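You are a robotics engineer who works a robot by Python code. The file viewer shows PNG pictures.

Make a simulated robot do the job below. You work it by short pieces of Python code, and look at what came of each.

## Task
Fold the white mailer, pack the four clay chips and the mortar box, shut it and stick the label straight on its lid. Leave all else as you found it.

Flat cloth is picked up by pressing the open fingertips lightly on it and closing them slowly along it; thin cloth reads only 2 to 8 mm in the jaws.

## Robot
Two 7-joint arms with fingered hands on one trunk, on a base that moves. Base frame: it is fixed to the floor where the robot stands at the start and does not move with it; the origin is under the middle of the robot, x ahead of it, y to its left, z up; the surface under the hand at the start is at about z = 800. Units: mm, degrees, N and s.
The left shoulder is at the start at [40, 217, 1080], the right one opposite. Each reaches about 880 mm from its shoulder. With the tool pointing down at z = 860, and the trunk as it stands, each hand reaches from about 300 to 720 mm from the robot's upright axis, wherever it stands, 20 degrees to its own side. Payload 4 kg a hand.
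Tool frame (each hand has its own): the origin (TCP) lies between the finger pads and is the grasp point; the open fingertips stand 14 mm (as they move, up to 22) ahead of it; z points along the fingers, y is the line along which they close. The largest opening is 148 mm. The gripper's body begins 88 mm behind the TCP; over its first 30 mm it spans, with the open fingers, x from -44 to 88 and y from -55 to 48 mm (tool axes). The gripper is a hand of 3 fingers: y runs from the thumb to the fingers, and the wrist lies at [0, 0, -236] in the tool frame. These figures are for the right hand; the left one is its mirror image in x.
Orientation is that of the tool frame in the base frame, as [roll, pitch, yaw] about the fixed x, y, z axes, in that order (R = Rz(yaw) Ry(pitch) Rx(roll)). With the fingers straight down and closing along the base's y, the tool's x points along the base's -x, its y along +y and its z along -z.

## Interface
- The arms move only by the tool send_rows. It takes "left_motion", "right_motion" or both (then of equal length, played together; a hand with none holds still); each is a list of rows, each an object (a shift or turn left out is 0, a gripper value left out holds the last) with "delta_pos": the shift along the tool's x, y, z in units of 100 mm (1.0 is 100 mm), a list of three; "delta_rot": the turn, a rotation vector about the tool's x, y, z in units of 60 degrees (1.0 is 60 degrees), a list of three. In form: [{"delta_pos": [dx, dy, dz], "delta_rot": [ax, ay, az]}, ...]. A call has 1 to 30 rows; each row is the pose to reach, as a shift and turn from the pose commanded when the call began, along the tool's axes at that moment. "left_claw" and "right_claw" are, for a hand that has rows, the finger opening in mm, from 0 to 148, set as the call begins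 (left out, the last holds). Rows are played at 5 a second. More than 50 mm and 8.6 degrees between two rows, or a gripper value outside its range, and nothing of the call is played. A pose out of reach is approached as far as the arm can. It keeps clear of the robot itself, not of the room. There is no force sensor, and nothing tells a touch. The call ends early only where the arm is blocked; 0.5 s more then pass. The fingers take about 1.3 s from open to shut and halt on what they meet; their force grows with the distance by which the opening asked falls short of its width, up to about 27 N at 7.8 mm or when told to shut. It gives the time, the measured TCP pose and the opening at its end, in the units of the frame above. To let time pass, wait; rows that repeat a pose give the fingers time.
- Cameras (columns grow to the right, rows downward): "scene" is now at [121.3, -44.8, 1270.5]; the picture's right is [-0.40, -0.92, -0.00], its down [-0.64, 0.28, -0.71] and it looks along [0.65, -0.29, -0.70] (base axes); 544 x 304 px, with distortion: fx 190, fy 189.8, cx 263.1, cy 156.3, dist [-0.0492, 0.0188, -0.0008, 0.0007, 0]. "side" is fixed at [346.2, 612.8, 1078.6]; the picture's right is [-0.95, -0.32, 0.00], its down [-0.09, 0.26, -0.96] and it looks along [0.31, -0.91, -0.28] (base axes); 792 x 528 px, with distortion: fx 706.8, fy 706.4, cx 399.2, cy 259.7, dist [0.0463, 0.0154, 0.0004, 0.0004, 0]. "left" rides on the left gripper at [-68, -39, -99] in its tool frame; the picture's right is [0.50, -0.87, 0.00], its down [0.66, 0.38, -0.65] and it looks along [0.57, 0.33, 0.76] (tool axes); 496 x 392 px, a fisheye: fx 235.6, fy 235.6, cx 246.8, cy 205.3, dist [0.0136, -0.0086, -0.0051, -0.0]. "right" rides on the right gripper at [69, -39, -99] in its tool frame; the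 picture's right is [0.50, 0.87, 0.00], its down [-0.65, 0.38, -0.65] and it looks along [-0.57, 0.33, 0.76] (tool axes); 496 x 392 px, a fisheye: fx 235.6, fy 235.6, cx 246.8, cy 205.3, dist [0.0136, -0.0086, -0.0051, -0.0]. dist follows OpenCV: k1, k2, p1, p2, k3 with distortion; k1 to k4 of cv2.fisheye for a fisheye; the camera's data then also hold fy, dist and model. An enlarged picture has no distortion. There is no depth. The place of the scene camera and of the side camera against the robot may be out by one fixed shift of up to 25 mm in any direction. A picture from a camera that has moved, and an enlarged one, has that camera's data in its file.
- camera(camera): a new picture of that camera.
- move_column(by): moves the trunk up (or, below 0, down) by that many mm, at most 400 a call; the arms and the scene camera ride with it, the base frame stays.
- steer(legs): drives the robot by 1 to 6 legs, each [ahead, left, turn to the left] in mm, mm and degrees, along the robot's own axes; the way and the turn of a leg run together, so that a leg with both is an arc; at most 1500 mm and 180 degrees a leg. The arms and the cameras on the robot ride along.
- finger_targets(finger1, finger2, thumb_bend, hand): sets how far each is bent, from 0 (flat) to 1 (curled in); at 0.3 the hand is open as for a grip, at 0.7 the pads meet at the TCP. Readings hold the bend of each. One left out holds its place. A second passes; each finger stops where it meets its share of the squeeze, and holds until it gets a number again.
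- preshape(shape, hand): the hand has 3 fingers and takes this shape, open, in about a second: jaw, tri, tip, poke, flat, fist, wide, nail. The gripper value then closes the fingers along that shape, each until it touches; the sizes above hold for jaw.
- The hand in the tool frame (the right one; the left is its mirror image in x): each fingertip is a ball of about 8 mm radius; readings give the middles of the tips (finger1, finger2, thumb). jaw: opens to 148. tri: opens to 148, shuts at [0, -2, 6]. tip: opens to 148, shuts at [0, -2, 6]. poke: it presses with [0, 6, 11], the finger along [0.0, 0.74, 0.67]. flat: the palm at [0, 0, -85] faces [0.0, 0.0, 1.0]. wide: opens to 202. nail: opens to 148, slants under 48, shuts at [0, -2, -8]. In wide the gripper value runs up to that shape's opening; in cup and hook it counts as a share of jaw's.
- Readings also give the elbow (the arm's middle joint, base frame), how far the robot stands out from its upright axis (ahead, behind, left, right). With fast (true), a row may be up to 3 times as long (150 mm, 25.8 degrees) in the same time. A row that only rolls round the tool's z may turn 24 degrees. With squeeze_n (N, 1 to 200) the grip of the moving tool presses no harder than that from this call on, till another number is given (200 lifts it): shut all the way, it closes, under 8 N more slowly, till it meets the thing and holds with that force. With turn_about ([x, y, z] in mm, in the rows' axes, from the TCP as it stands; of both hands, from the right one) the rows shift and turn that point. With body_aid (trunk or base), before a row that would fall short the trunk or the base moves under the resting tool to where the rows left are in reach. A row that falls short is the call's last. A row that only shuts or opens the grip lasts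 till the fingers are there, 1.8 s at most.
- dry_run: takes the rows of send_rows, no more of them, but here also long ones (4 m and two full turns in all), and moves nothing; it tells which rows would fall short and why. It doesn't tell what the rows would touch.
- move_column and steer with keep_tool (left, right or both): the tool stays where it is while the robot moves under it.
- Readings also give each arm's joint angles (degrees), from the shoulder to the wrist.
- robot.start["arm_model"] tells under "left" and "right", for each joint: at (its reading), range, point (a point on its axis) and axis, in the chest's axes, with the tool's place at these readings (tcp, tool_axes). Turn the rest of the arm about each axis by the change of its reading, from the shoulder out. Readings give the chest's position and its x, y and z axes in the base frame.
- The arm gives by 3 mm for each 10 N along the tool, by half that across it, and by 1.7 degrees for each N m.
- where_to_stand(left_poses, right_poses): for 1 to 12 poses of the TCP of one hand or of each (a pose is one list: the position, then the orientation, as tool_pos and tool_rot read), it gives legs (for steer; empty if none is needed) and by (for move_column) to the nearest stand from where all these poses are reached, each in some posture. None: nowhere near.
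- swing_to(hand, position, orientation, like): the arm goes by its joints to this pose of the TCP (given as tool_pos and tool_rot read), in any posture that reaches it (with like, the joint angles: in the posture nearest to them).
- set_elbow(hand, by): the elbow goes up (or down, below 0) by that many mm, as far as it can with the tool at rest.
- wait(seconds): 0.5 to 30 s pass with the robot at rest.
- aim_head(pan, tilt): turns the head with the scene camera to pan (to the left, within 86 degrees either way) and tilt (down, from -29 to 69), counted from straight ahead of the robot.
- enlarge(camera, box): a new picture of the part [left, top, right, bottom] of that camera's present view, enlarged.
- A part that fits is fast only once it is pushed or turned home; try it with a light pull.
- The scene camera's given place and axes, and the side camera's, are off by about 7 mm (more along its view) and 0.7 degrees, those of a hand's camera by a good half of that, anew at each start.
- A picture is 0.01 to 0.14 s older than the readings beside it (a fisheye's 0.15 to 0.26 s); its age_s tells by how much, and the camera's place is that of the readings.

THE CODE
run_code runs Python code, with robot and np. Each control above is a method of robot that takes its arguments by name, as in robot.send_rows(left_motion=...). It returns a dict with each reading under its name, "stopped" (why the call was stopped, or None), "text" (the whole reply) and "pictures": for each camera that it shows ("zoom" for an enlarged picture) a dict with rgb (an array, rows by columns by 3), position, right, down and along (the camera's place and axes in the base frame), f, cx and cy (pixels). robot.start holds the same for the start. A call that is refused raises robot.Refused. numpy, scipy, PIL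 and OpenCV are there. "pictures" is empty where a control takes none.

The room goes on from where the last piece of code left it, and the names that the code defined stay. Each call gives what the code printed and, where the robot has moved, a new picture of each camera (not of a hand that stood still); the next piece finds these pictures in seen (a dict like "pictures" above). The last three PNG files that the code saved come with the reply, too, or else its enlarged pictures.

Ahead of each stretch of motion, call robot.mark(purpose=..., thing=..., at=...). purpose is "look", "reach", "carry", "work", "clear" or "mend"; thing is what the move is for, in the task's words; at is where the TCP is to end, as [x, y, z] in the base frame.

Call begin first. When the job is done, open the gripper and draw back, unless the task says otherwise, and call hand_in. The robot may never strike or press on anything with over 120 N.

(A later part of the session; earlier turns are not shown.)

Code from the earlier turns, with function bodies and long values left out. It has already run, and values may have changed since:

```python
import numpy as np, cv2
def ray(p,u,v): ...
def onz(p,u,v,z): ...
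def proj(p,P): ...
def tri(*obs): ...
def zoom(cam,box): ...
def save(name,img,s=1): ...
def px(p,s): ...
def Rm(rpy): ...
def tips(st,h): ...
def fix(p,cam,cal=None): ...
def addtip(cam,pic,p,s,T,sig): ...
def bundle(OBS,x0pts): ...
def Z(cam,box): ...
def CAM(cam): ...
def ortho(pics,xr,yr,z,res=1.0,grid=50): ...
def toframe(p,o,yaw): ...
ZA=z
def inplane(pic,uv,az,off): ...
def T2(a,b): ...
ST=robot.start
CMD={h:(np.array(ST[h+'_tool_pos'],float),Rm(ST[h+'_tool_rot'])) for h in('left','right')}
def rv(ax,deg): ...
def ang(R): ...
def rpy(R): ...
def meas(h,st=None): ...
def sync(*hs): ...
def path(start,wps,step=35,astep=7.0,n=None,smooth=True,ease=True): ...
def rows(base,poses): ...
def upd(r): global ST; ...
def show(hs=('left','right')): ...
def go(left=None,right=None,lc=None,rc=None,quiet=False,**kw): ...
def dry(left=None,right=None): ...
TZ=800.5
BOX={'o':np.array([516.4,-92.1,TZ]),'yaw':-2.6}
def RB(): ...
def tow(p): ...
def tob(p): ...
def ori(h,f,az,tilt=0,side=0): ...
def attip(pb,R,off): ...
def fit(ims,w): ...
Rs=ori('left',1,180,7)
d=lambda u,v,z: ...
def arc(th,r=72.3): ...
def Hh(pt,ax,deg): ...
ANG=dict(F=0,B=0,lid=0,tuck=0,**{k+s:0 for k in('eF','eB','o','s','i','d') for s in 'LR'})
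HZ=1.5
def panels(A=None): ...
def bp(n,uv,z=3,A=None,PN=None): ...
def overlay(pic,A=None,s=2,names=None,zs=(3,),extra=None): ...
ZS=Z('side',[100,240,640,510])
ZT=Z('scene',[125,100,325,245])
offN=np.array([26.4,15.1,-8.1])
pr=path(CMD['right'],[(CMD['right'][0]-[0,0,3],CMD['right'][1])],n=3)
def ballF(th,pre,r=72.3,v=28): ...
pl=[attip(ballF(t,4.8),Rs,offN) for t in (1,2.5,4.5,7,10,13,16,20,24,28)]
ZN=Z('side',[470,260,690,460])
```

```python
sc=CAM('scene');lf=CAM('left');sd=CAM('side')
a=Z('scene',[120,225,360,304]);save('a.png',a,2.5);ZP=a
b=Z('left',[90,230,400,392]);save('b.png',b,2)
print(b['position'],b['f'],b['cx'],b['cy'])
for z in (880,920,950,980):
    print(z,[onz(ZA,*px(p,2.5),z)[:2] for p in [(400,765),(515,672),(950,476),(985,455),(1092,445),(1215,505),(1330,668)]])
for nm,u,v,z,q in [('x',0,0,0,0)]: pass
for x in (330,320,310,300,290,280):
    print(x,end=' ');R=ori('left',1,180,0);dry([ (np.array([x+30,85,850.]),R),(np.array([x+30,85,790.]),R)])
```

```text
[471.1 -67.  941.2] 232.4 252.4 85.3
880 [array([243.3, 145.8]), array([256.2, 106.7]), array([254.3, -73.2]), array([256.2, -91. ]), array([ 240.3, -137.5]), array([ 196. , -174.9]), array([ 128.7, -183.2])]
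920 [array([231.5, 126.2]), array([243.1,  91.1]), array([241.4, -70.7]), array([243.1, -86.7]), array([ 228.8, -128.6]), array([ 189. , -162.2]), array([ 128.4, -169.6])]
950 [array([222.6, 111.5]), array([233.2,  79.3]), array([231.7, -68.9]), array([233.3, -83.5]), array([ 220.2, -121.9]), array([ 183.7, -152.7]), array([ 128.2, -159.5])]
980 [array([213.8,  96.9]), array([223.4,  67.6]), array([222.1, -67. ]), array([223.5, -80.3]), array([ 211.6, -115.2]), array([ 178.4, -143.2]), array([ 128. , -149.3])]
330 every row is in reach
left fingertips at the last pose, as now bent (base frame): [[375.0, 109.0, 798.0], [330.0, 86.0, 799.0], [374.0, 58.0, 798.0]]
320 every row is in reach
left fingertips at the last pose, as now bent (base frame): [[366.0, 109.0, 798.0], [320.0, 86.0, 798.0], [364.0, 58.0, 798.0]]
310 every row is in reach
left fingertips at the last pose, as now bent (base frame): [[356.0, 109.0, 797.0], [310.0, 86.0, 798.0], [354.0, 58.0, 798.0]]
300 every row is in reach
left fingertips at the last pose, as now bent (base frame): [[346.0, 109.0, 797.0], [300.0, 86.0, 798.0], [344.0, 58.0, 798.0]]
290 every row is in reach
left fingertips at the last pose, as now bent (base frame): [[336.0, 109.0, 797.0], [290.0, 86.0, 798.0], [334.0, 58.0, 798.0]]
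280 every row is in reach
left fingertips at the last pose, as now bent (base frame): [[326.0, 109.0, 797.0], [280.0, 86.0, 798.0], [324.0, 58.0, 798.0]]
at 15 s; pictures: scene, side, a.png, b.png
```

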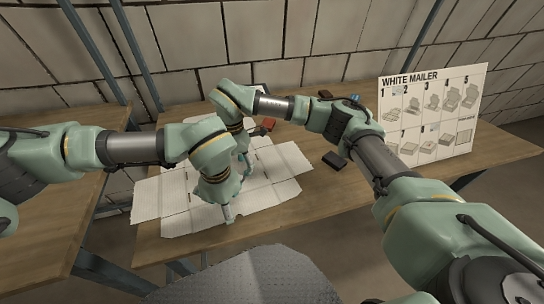

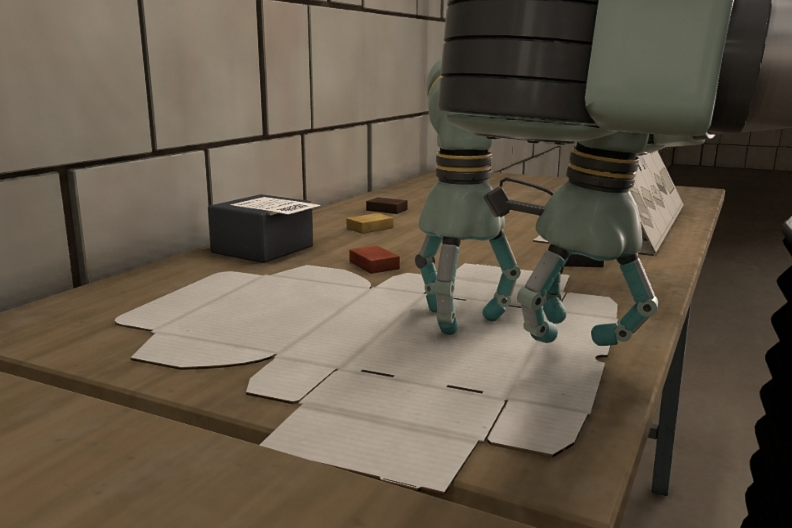

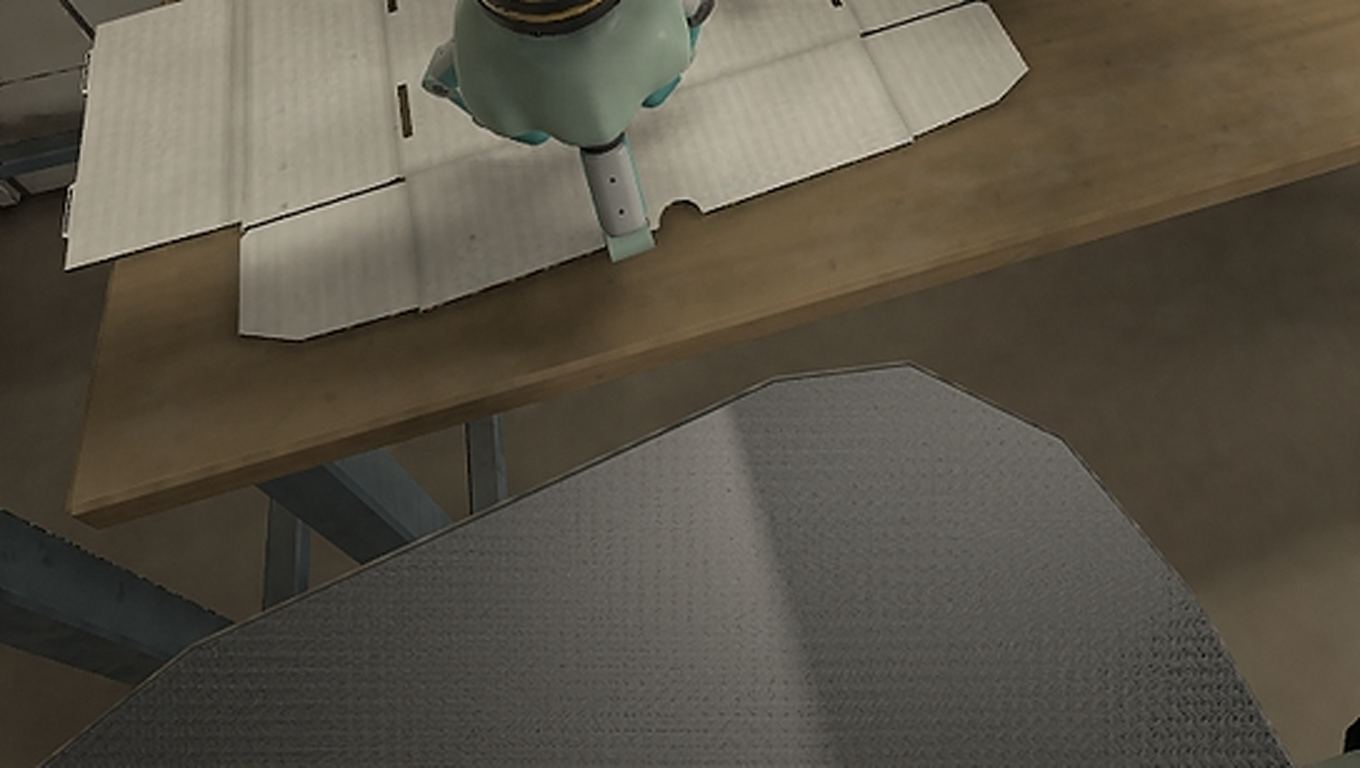

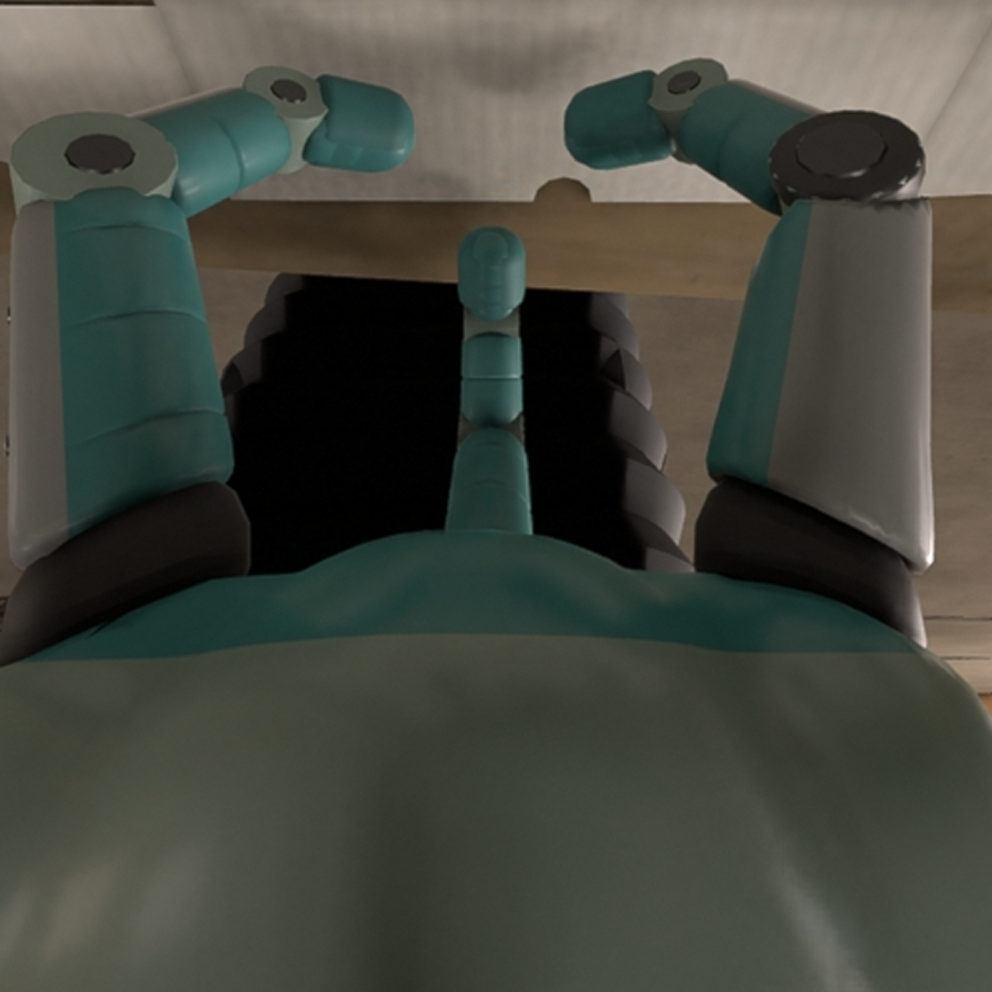

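```python
show()
BOX.update(o=np.array([517.9,-92.1,TZ]),yaw=-3.3)
def carry(pose,B0,B1):
    Rz=Rm([0,0,B1['yaw']-B0['yaw']]);return (B1['o']+Rz@(pose[0]-B0['o']),Rz@pose[1])
B0=dict(BOX);B1=dict(o=np.array([521.0,-68.4,TZ]),yaw=12.0)
pR=(CMD['right'][0]+[0,0,4.5],CMD['right'][1])
def lerpB(a,b,s): return dict(o=a['o']*(1-s)+b['o']*s,yaw=a['yaw']*(1-s)+b['yaw']*s)
pr=[pR,pR]+[carry(pR,B0,lerpB(B0,B1,s)) for s in (0.08,0.22,0.4,0.6,0.78,0.92,1)]
BOX.update(B1)
Rh=ori('left',1,180,25)
pl=path(CMD['left'],[attip([-165,95,35],Rh,offN)],n=len(pr))
dry(pl,pr)
robot.mark(purpose='work',thing='white mailer (slide it to the table edge)',at=pr[-1][0].tolist())
r=go(pl,pr)
ZS=Z('side',[100,240,640,510]);save('a.png',overlay(ZS))
```

```text
left pos [403.2 -58.9 834.9] err [ 0.2 -0.1  0.2] aerr 0.3 open 43.1 q [93.7, 4.9, -95.3, 108.7, -127.6, 103.3, 9.2] 
   tips(box) [[-101.5, 53.8, 44.3], [-145.2, 28.1, 39.6], [-100.5, 2.2, 44.1]]
right pos [ 530.1 -136.3  817.2] err [0.8 1.4 6.7] aerr 0.2 open 55.5 q [79.0, 28.6, -76.6, 92.3, -141.3, 121.6, 52.7] 
   tips(box) [[-15.8, -60.8, 10.7], [15.6, -7.5, 9.6], [45.6, -61.0, 10.6]]
every row is in reach
left fingertips at the last pose, as now bent (base frame): [[374.0, 23.0, 854.0], [340.0, -10.0, 836.0], [386.0, -27.0, 855.0]]
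right fingertips at the last pose, as now bent (base frame): [[516.0, -133.0, 810.0], [535.0, -74.0, 810.0], [576.0, -119.0, 810.0]]
t 17.1
left pos [369.9  -4.7 840.9] err [-0.2 -1.5 -0.1] aerr 0.2 open 43.1 q [98.6, 3.7, -102.4, 130.8, -146.5, 116.0, 41.0] 
   tips(box) [[-125.1, 119.6, 53.7], [-165.3, 93.8, 36.0], [-124.1, 67.9, 54.0]]
right pos [ 543.8 -110.8  818.6] err [-0.3 -1.4  3.6] aerr 0.3 open 53.3 q [81.5, 24.0, -79.9, 86.8, -138.3, 118.4, 39.1] 
   tips(box) [[-15.6, -61.8, 11.8], [13.8, -11.9, 11.6], [43.6, -63.5, 12.0]]
at 17 s; pictures: scene, right, left, side, a.png
```

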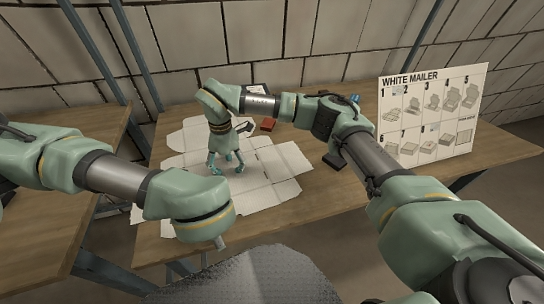

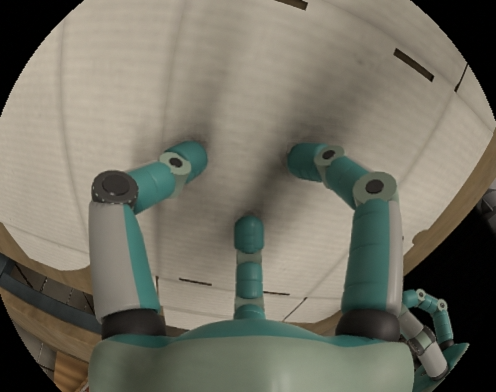

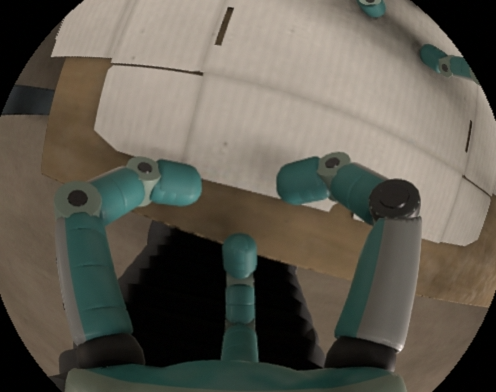

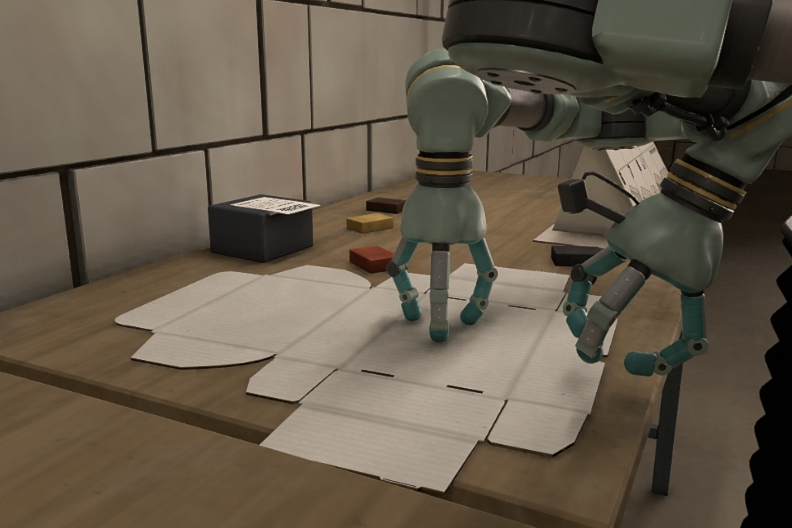

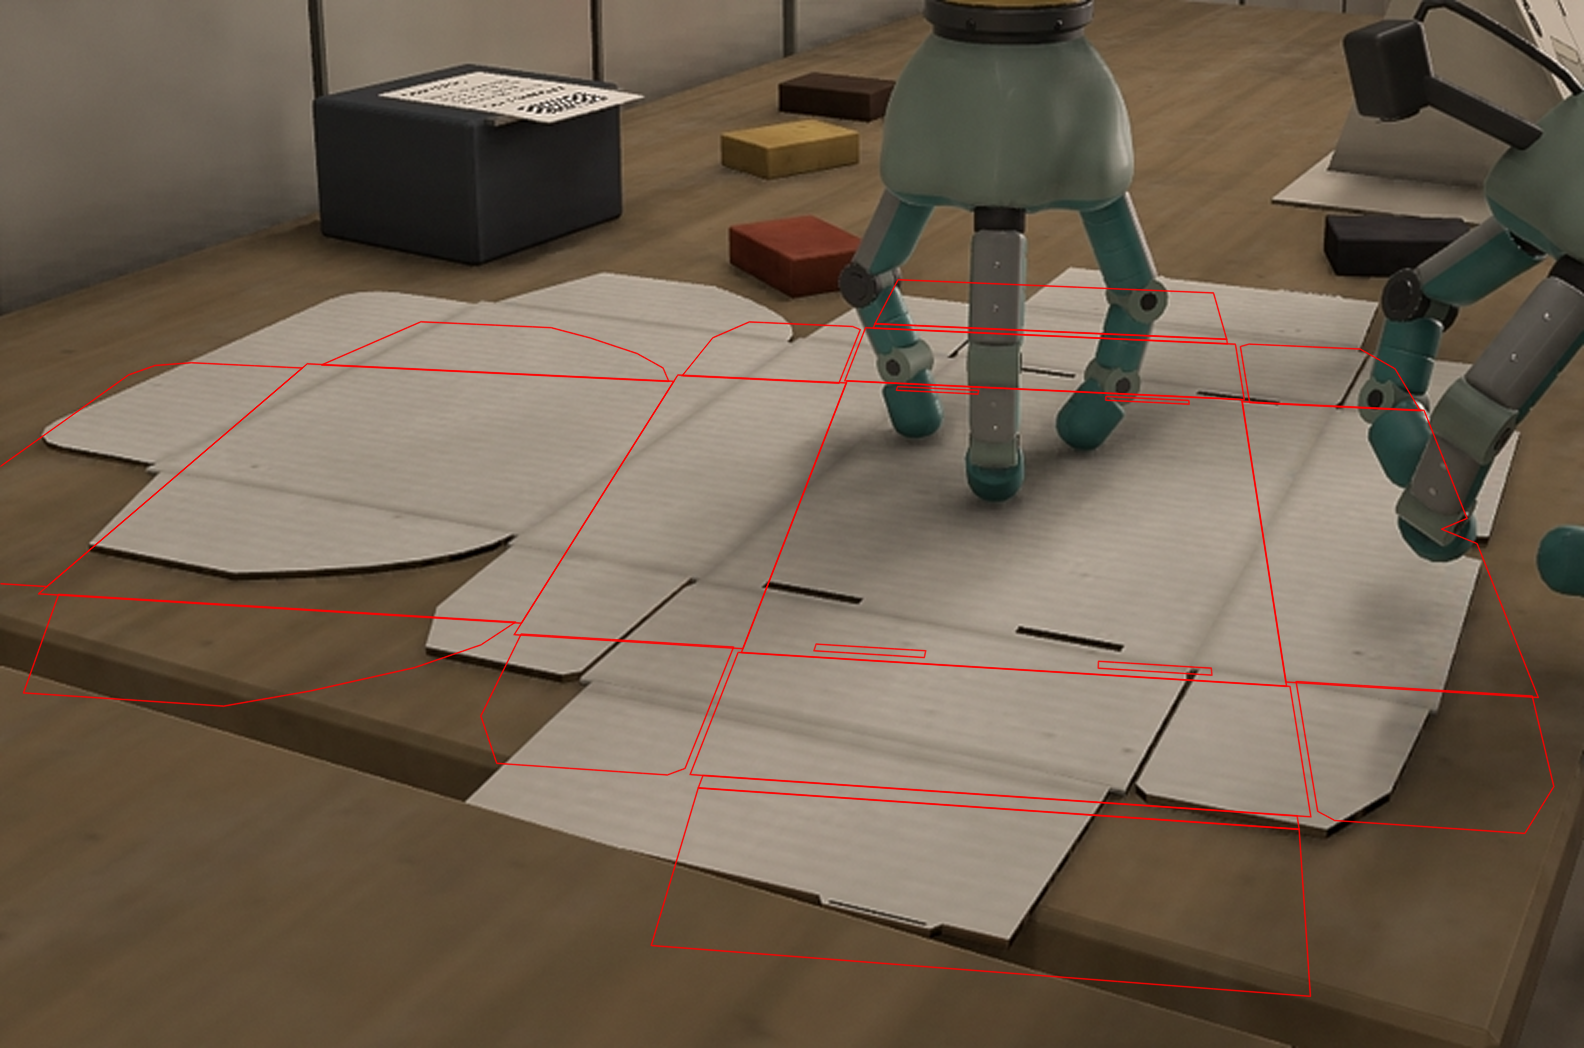

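```python
BOX.update(B0)
pR=(CMD['right'][0]+[0,0,0.0],CMD['right'][1])
robot.mark(purpose='mend',thing='white mailer (slide it to the table edge)',at=carry(pR,B0,B1)[0].tolist())
up=(pR[0]+[-8,-6,7],pR[1]);pR=(pR[0]+[-20,-14,-0.5],pR[1])
go(right=[up,(pR[0]+[4,3,8],pR[1]),(pR[0]+[0,0,7],pR[1]),(pR[0]+[0,0,4],pR[1]),pR],rc=148);print(ST['right_fingertips'])
pr=[carry(pR,B0,lerpB(B0,B1,s)) for s in (0.06,0.18,0.34,0.52,0.7,0.85,0.95,1)]
r=go(right=pr);print(ST['right_fingertips'])
BOX.update(B1)
ZS=Z('side',[100,240,640,510]);save('a.png',overlay(ZS))
```

```text
t 18.7
right pos [ 522.7 -123.3  815. ] err [-1.4  0.1  0.5] aerr 0.2 open 147.3 q [80.5, 27.6, -79.6, 93.6, -138.5, 118.8, 41.9] 
   tips(box) [[-50.3, -88.8, 8.9], [-15.5, 49.1, 9.2], [85.5, -51.2, 8.5]]
[[70.1, 40.9, 5.7], [-72.1, 41.0, 5.2], [0.3, -81.5, 6.0]]
t 20.6
right pos [532.6 -95.8 816.3] err [-2.6  1.2  1.8] aerr 0.2 open 147.3 q [82.7, 23.4, -82.5, 89.1, -135.7, 115.8, 28.7] 
   tips(box) [[-24.7, -73.7, 10.2], [-27.8, 67.5, 9.1], [96.4, -1.6, 9.8]]
[[70.1, 40.9, 5.7], [-71.2, 41.3, 6.6], [0.3, -81.5, 6.0]]
at 21 s; pictures: scene, right, side, a.png
```

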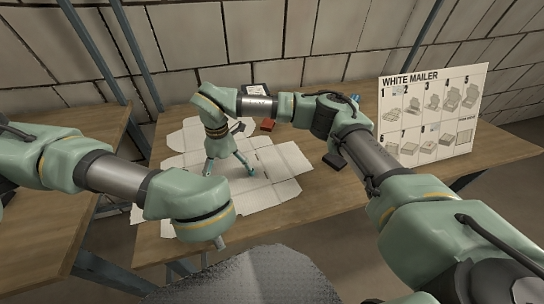

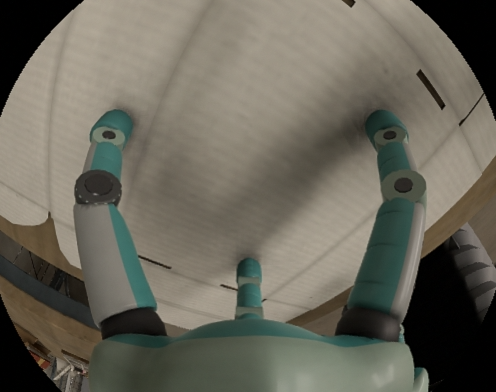

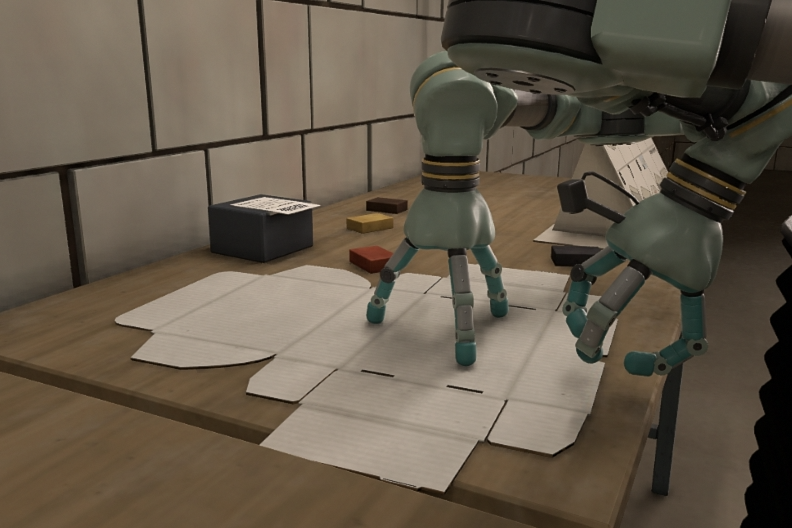

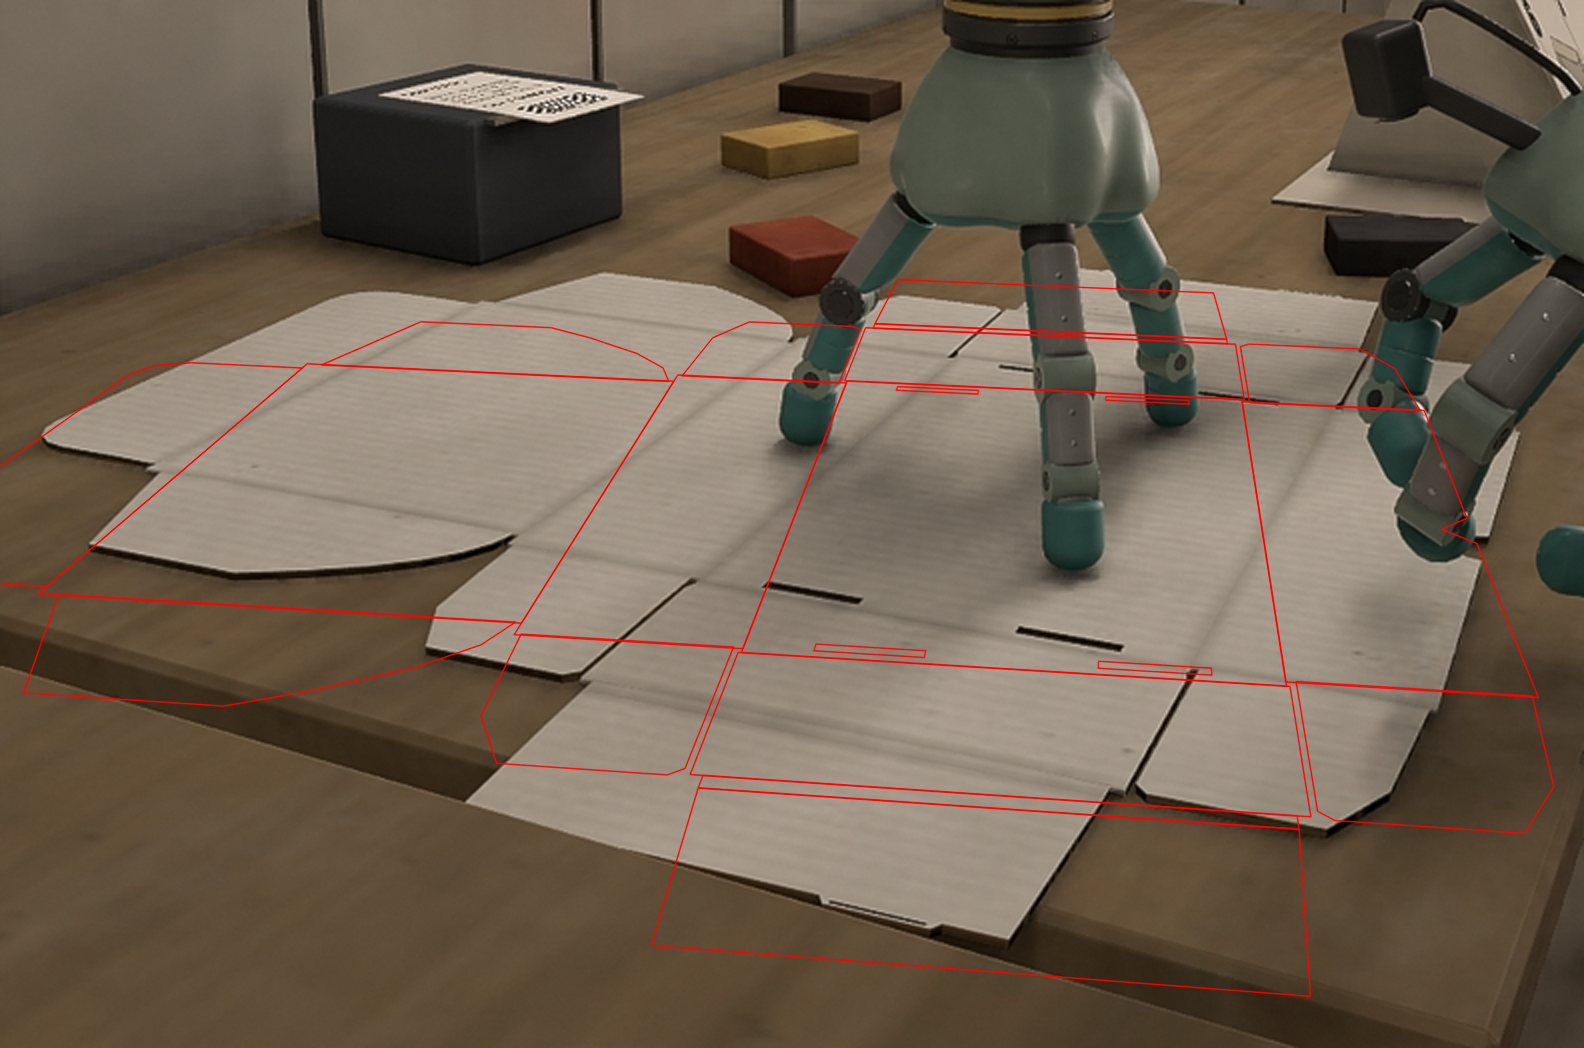

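```python
BOX.update(B0)
ref=robot.camera(camera='side')['pictures']['side']['rgb'].astype(float)
pR=(CMD['right'][0]+[0,0,-5],CMD['right'][1])
robot.mark(purpose='mend',thing='white mailer (slide it to the table edge)',at=carry(pR,B0,B1)[0].tolist())
go(right=[(pR[0]+[0,0,2],pR[1]),pR,pR]+[carry(pR,B0,lerpB(B0,B1,s)) for s in (0.06,0.15,0.25)]);print(ST['right_fingertips'])
now=robot.camera(camera='side')['pictures']['side']['rgb'].astype(float)
df=np.abs(cv2.GaussianBlur(now-ref,(0,0),1.5)).mean(2)[300:480,110:330];print((df>15).sum())
if (df>15).sum()>150:
    go(right=[carry(pR,B0,lerpB(B0,B1,s)) for s in (0.36,0.52,0.7,0.85,0.95,1)]);print(ST['right_fingertips'])
    BOX.update(B1)
ZS=Z('side',[100,240,640,510]);save('a.png',overlay(ZS))
```

```text
t 22.4
right pos [536.2 -91.9 815.1] err [-0.1 -2.   5.6] aerr 0.7 open 147.7 q [82.9, 22.5, -83.0, 87.8, -134.8, 114.8, 25.3] 
   tips(box) [[-17.9, -74.3, 8.0], [-27.0, 67.6, 8.3], [99.5, 7.4, 8.5]]
[[72.5, 42.0, 6.3], [-69.7, 39.9, 6.7], [0.3, -81.5, 6.0]]
0
at 22 s; pictures: scene, right, side, a.png
```

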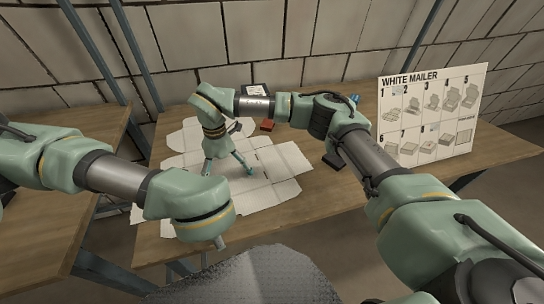

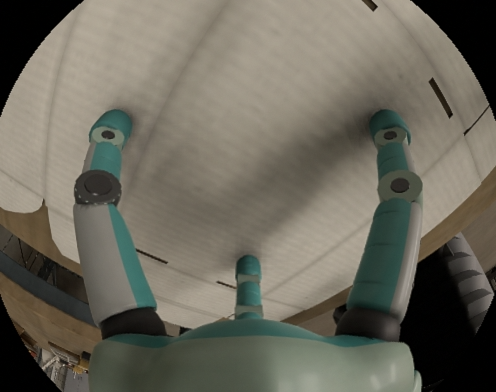

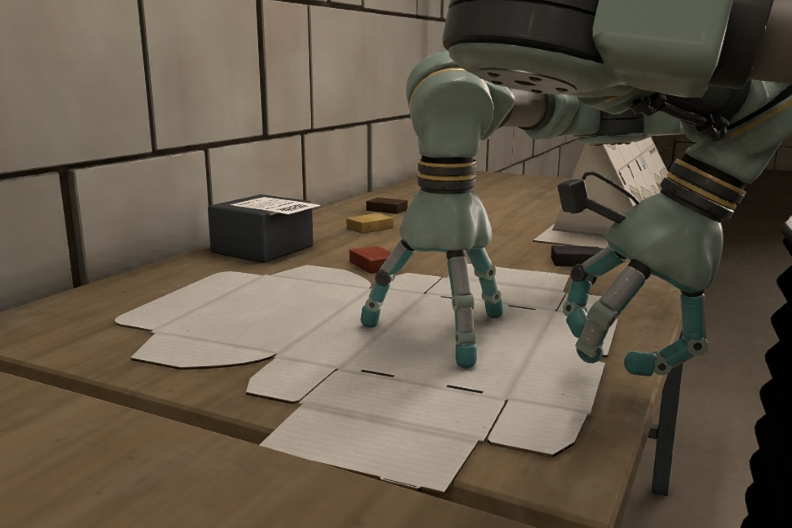

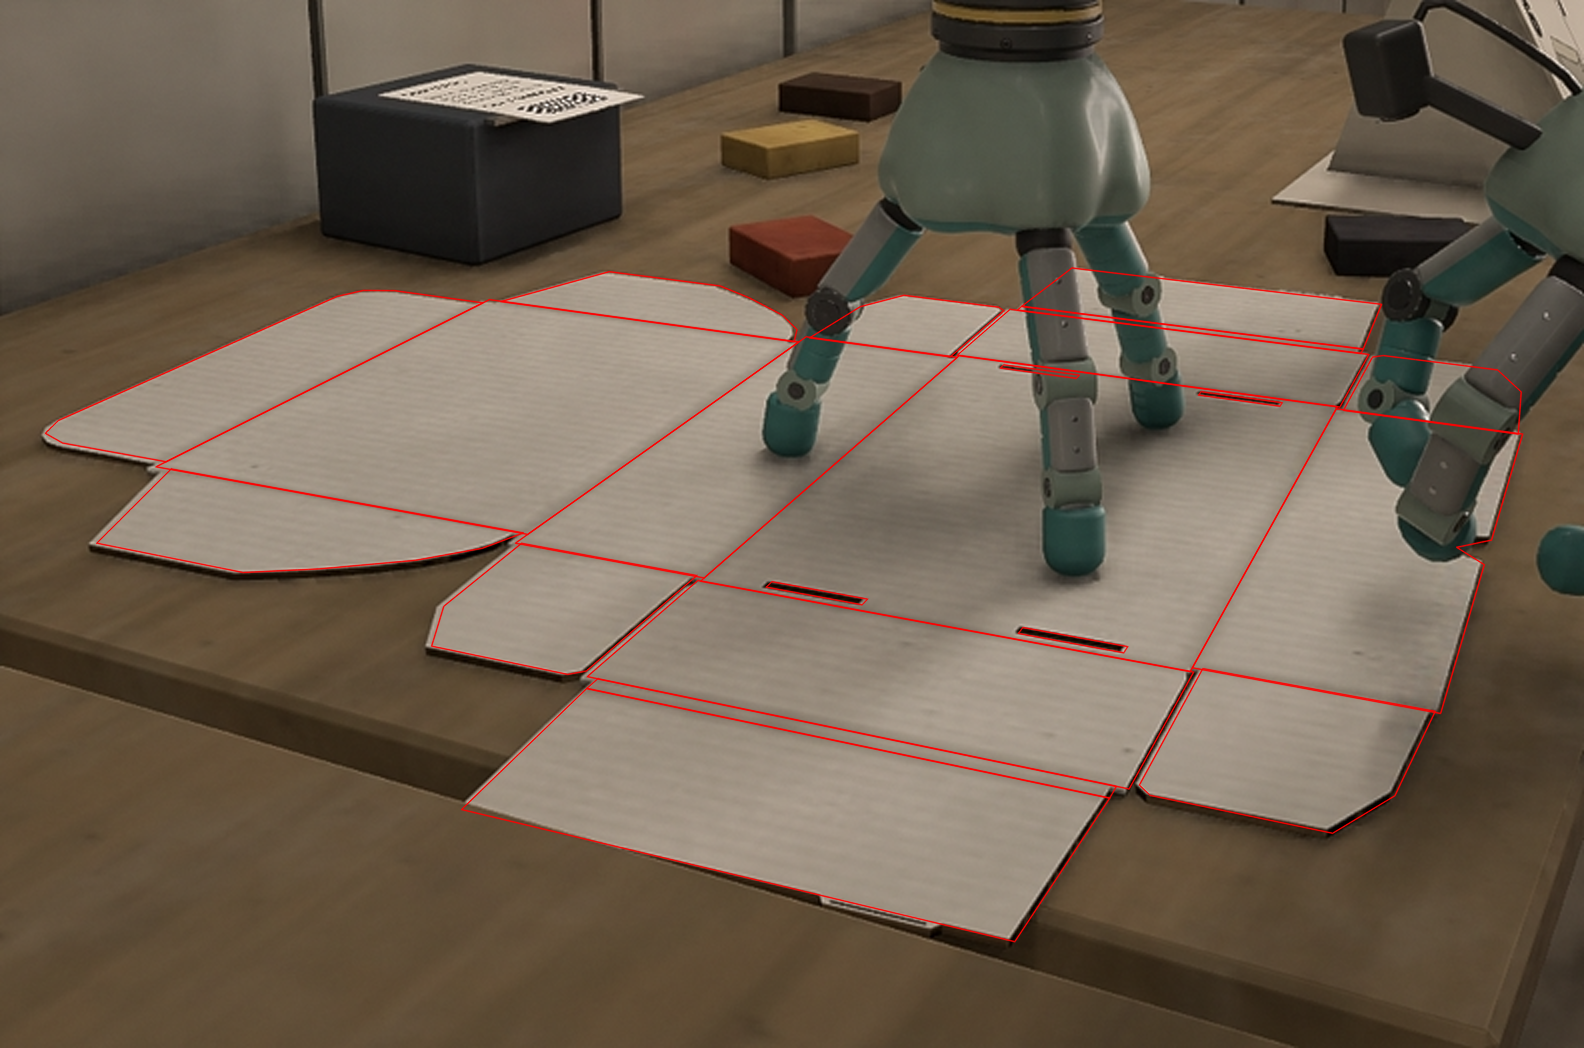

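```python
ref=now;p0,R0=CMD['right'];dv=np.array([-12,25,0.])
robot.mark(purpose='mend',thing='white mailer (slide it to the table edge)',at=(p0+dv).tolist())
go(right=[(p0+dv*s,R0) for s in (0.12,0.3,0.5,0.62)]);print(ST['right_fingertips'])
now=robot.camera(camera='side')['pictures']['side']['rgb'].astype(float)
df=np.abs(cv2.GaussianBlur(now-ref,(0,0),1.5)).mean(2)[300:480,110:330];print((df>15).sum())
ZS=Z('side',[100,240,640,510]);save('a.png',overlay(ZS))
```

```text
t 23.8
right pos [529.4 -74.9 814.1] err [ 0.6 -0.5  4.6] aerr 0.2 open 146.6 q [82.9, 20.6, -83.4, 88.7, -135.4, 115.2, 27.3] 
   tips(box) [[-22.6, -57.5, 8.7], [-38.5, 85.7, 8.0], [92.9, 25.5, 9.5]]
[[72.1, 39.7, 5.1], [-72.0, 42.8, 5.3], [-0.3, -82.8, 4.2]]
2386
at 24 s; pictures: scene, right, side, a.png
```

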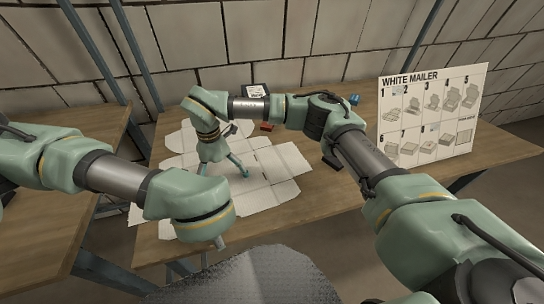

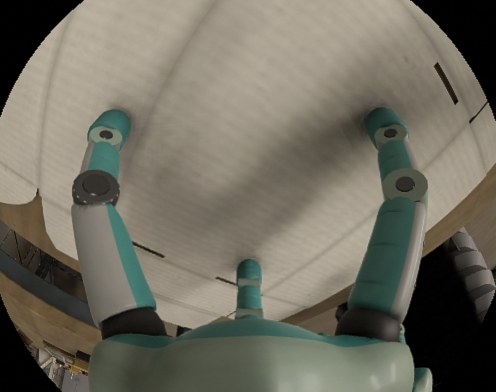

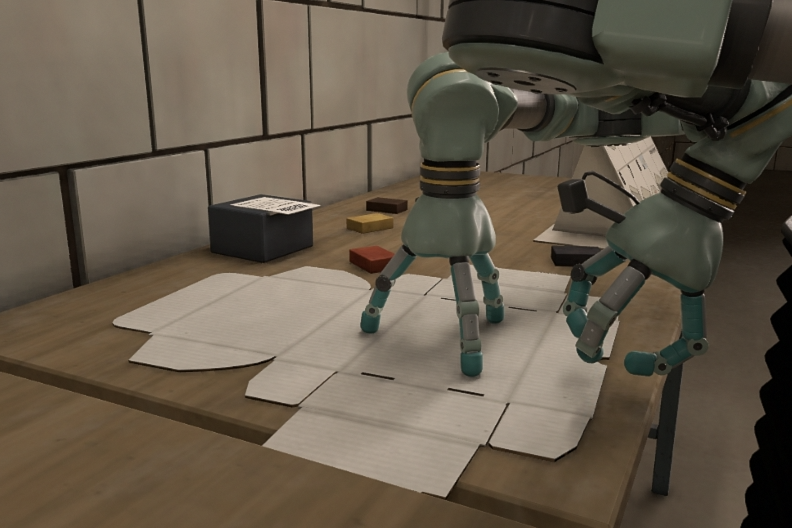

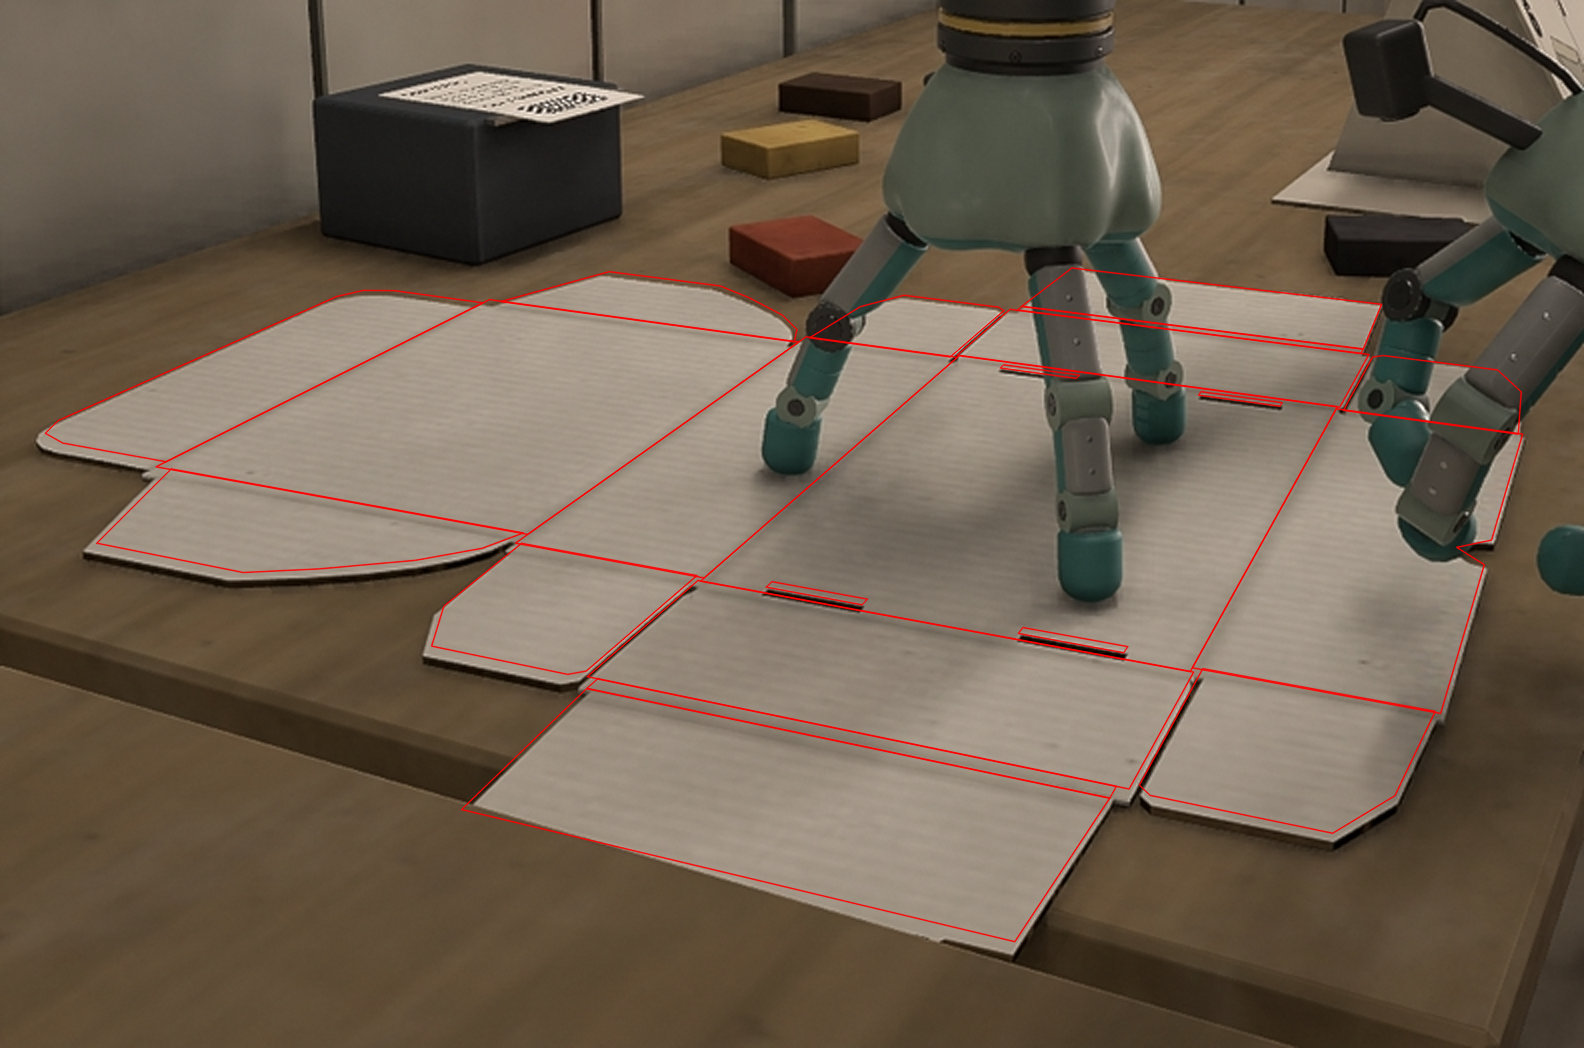

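```python
C1={'side':zoom('side',[230,240,640,510]),'scene':zoom('scene',[170,130,310,230]),'right':robot.camera(camera='right')['pictures']['right'],'left':robot.camera(camera='left')['pictures']['left']}
TR1=tips(ST,'right');TL1=tips(ST,'left')
save('a.png',overlay(fix(C1['side'],'side'),names=['x'],extra=list(TR1)+list(TL1)))
save('b.png',overlay(fix(C1['scene'],'scene'),s=2.5,names=['x'],extra=list(TR1)+list(TL1)))
save('c.png',np.hstack([overlay(fix(C1['right'],'right'),s=2,names=['x'],extra=list(TR1)),overlay(fix(C1['left'],'left'),s=2,names=['x'],extra=list(TL1))]))
```

```text
at 24 s; pictures: a.png, b.png, c.png
```

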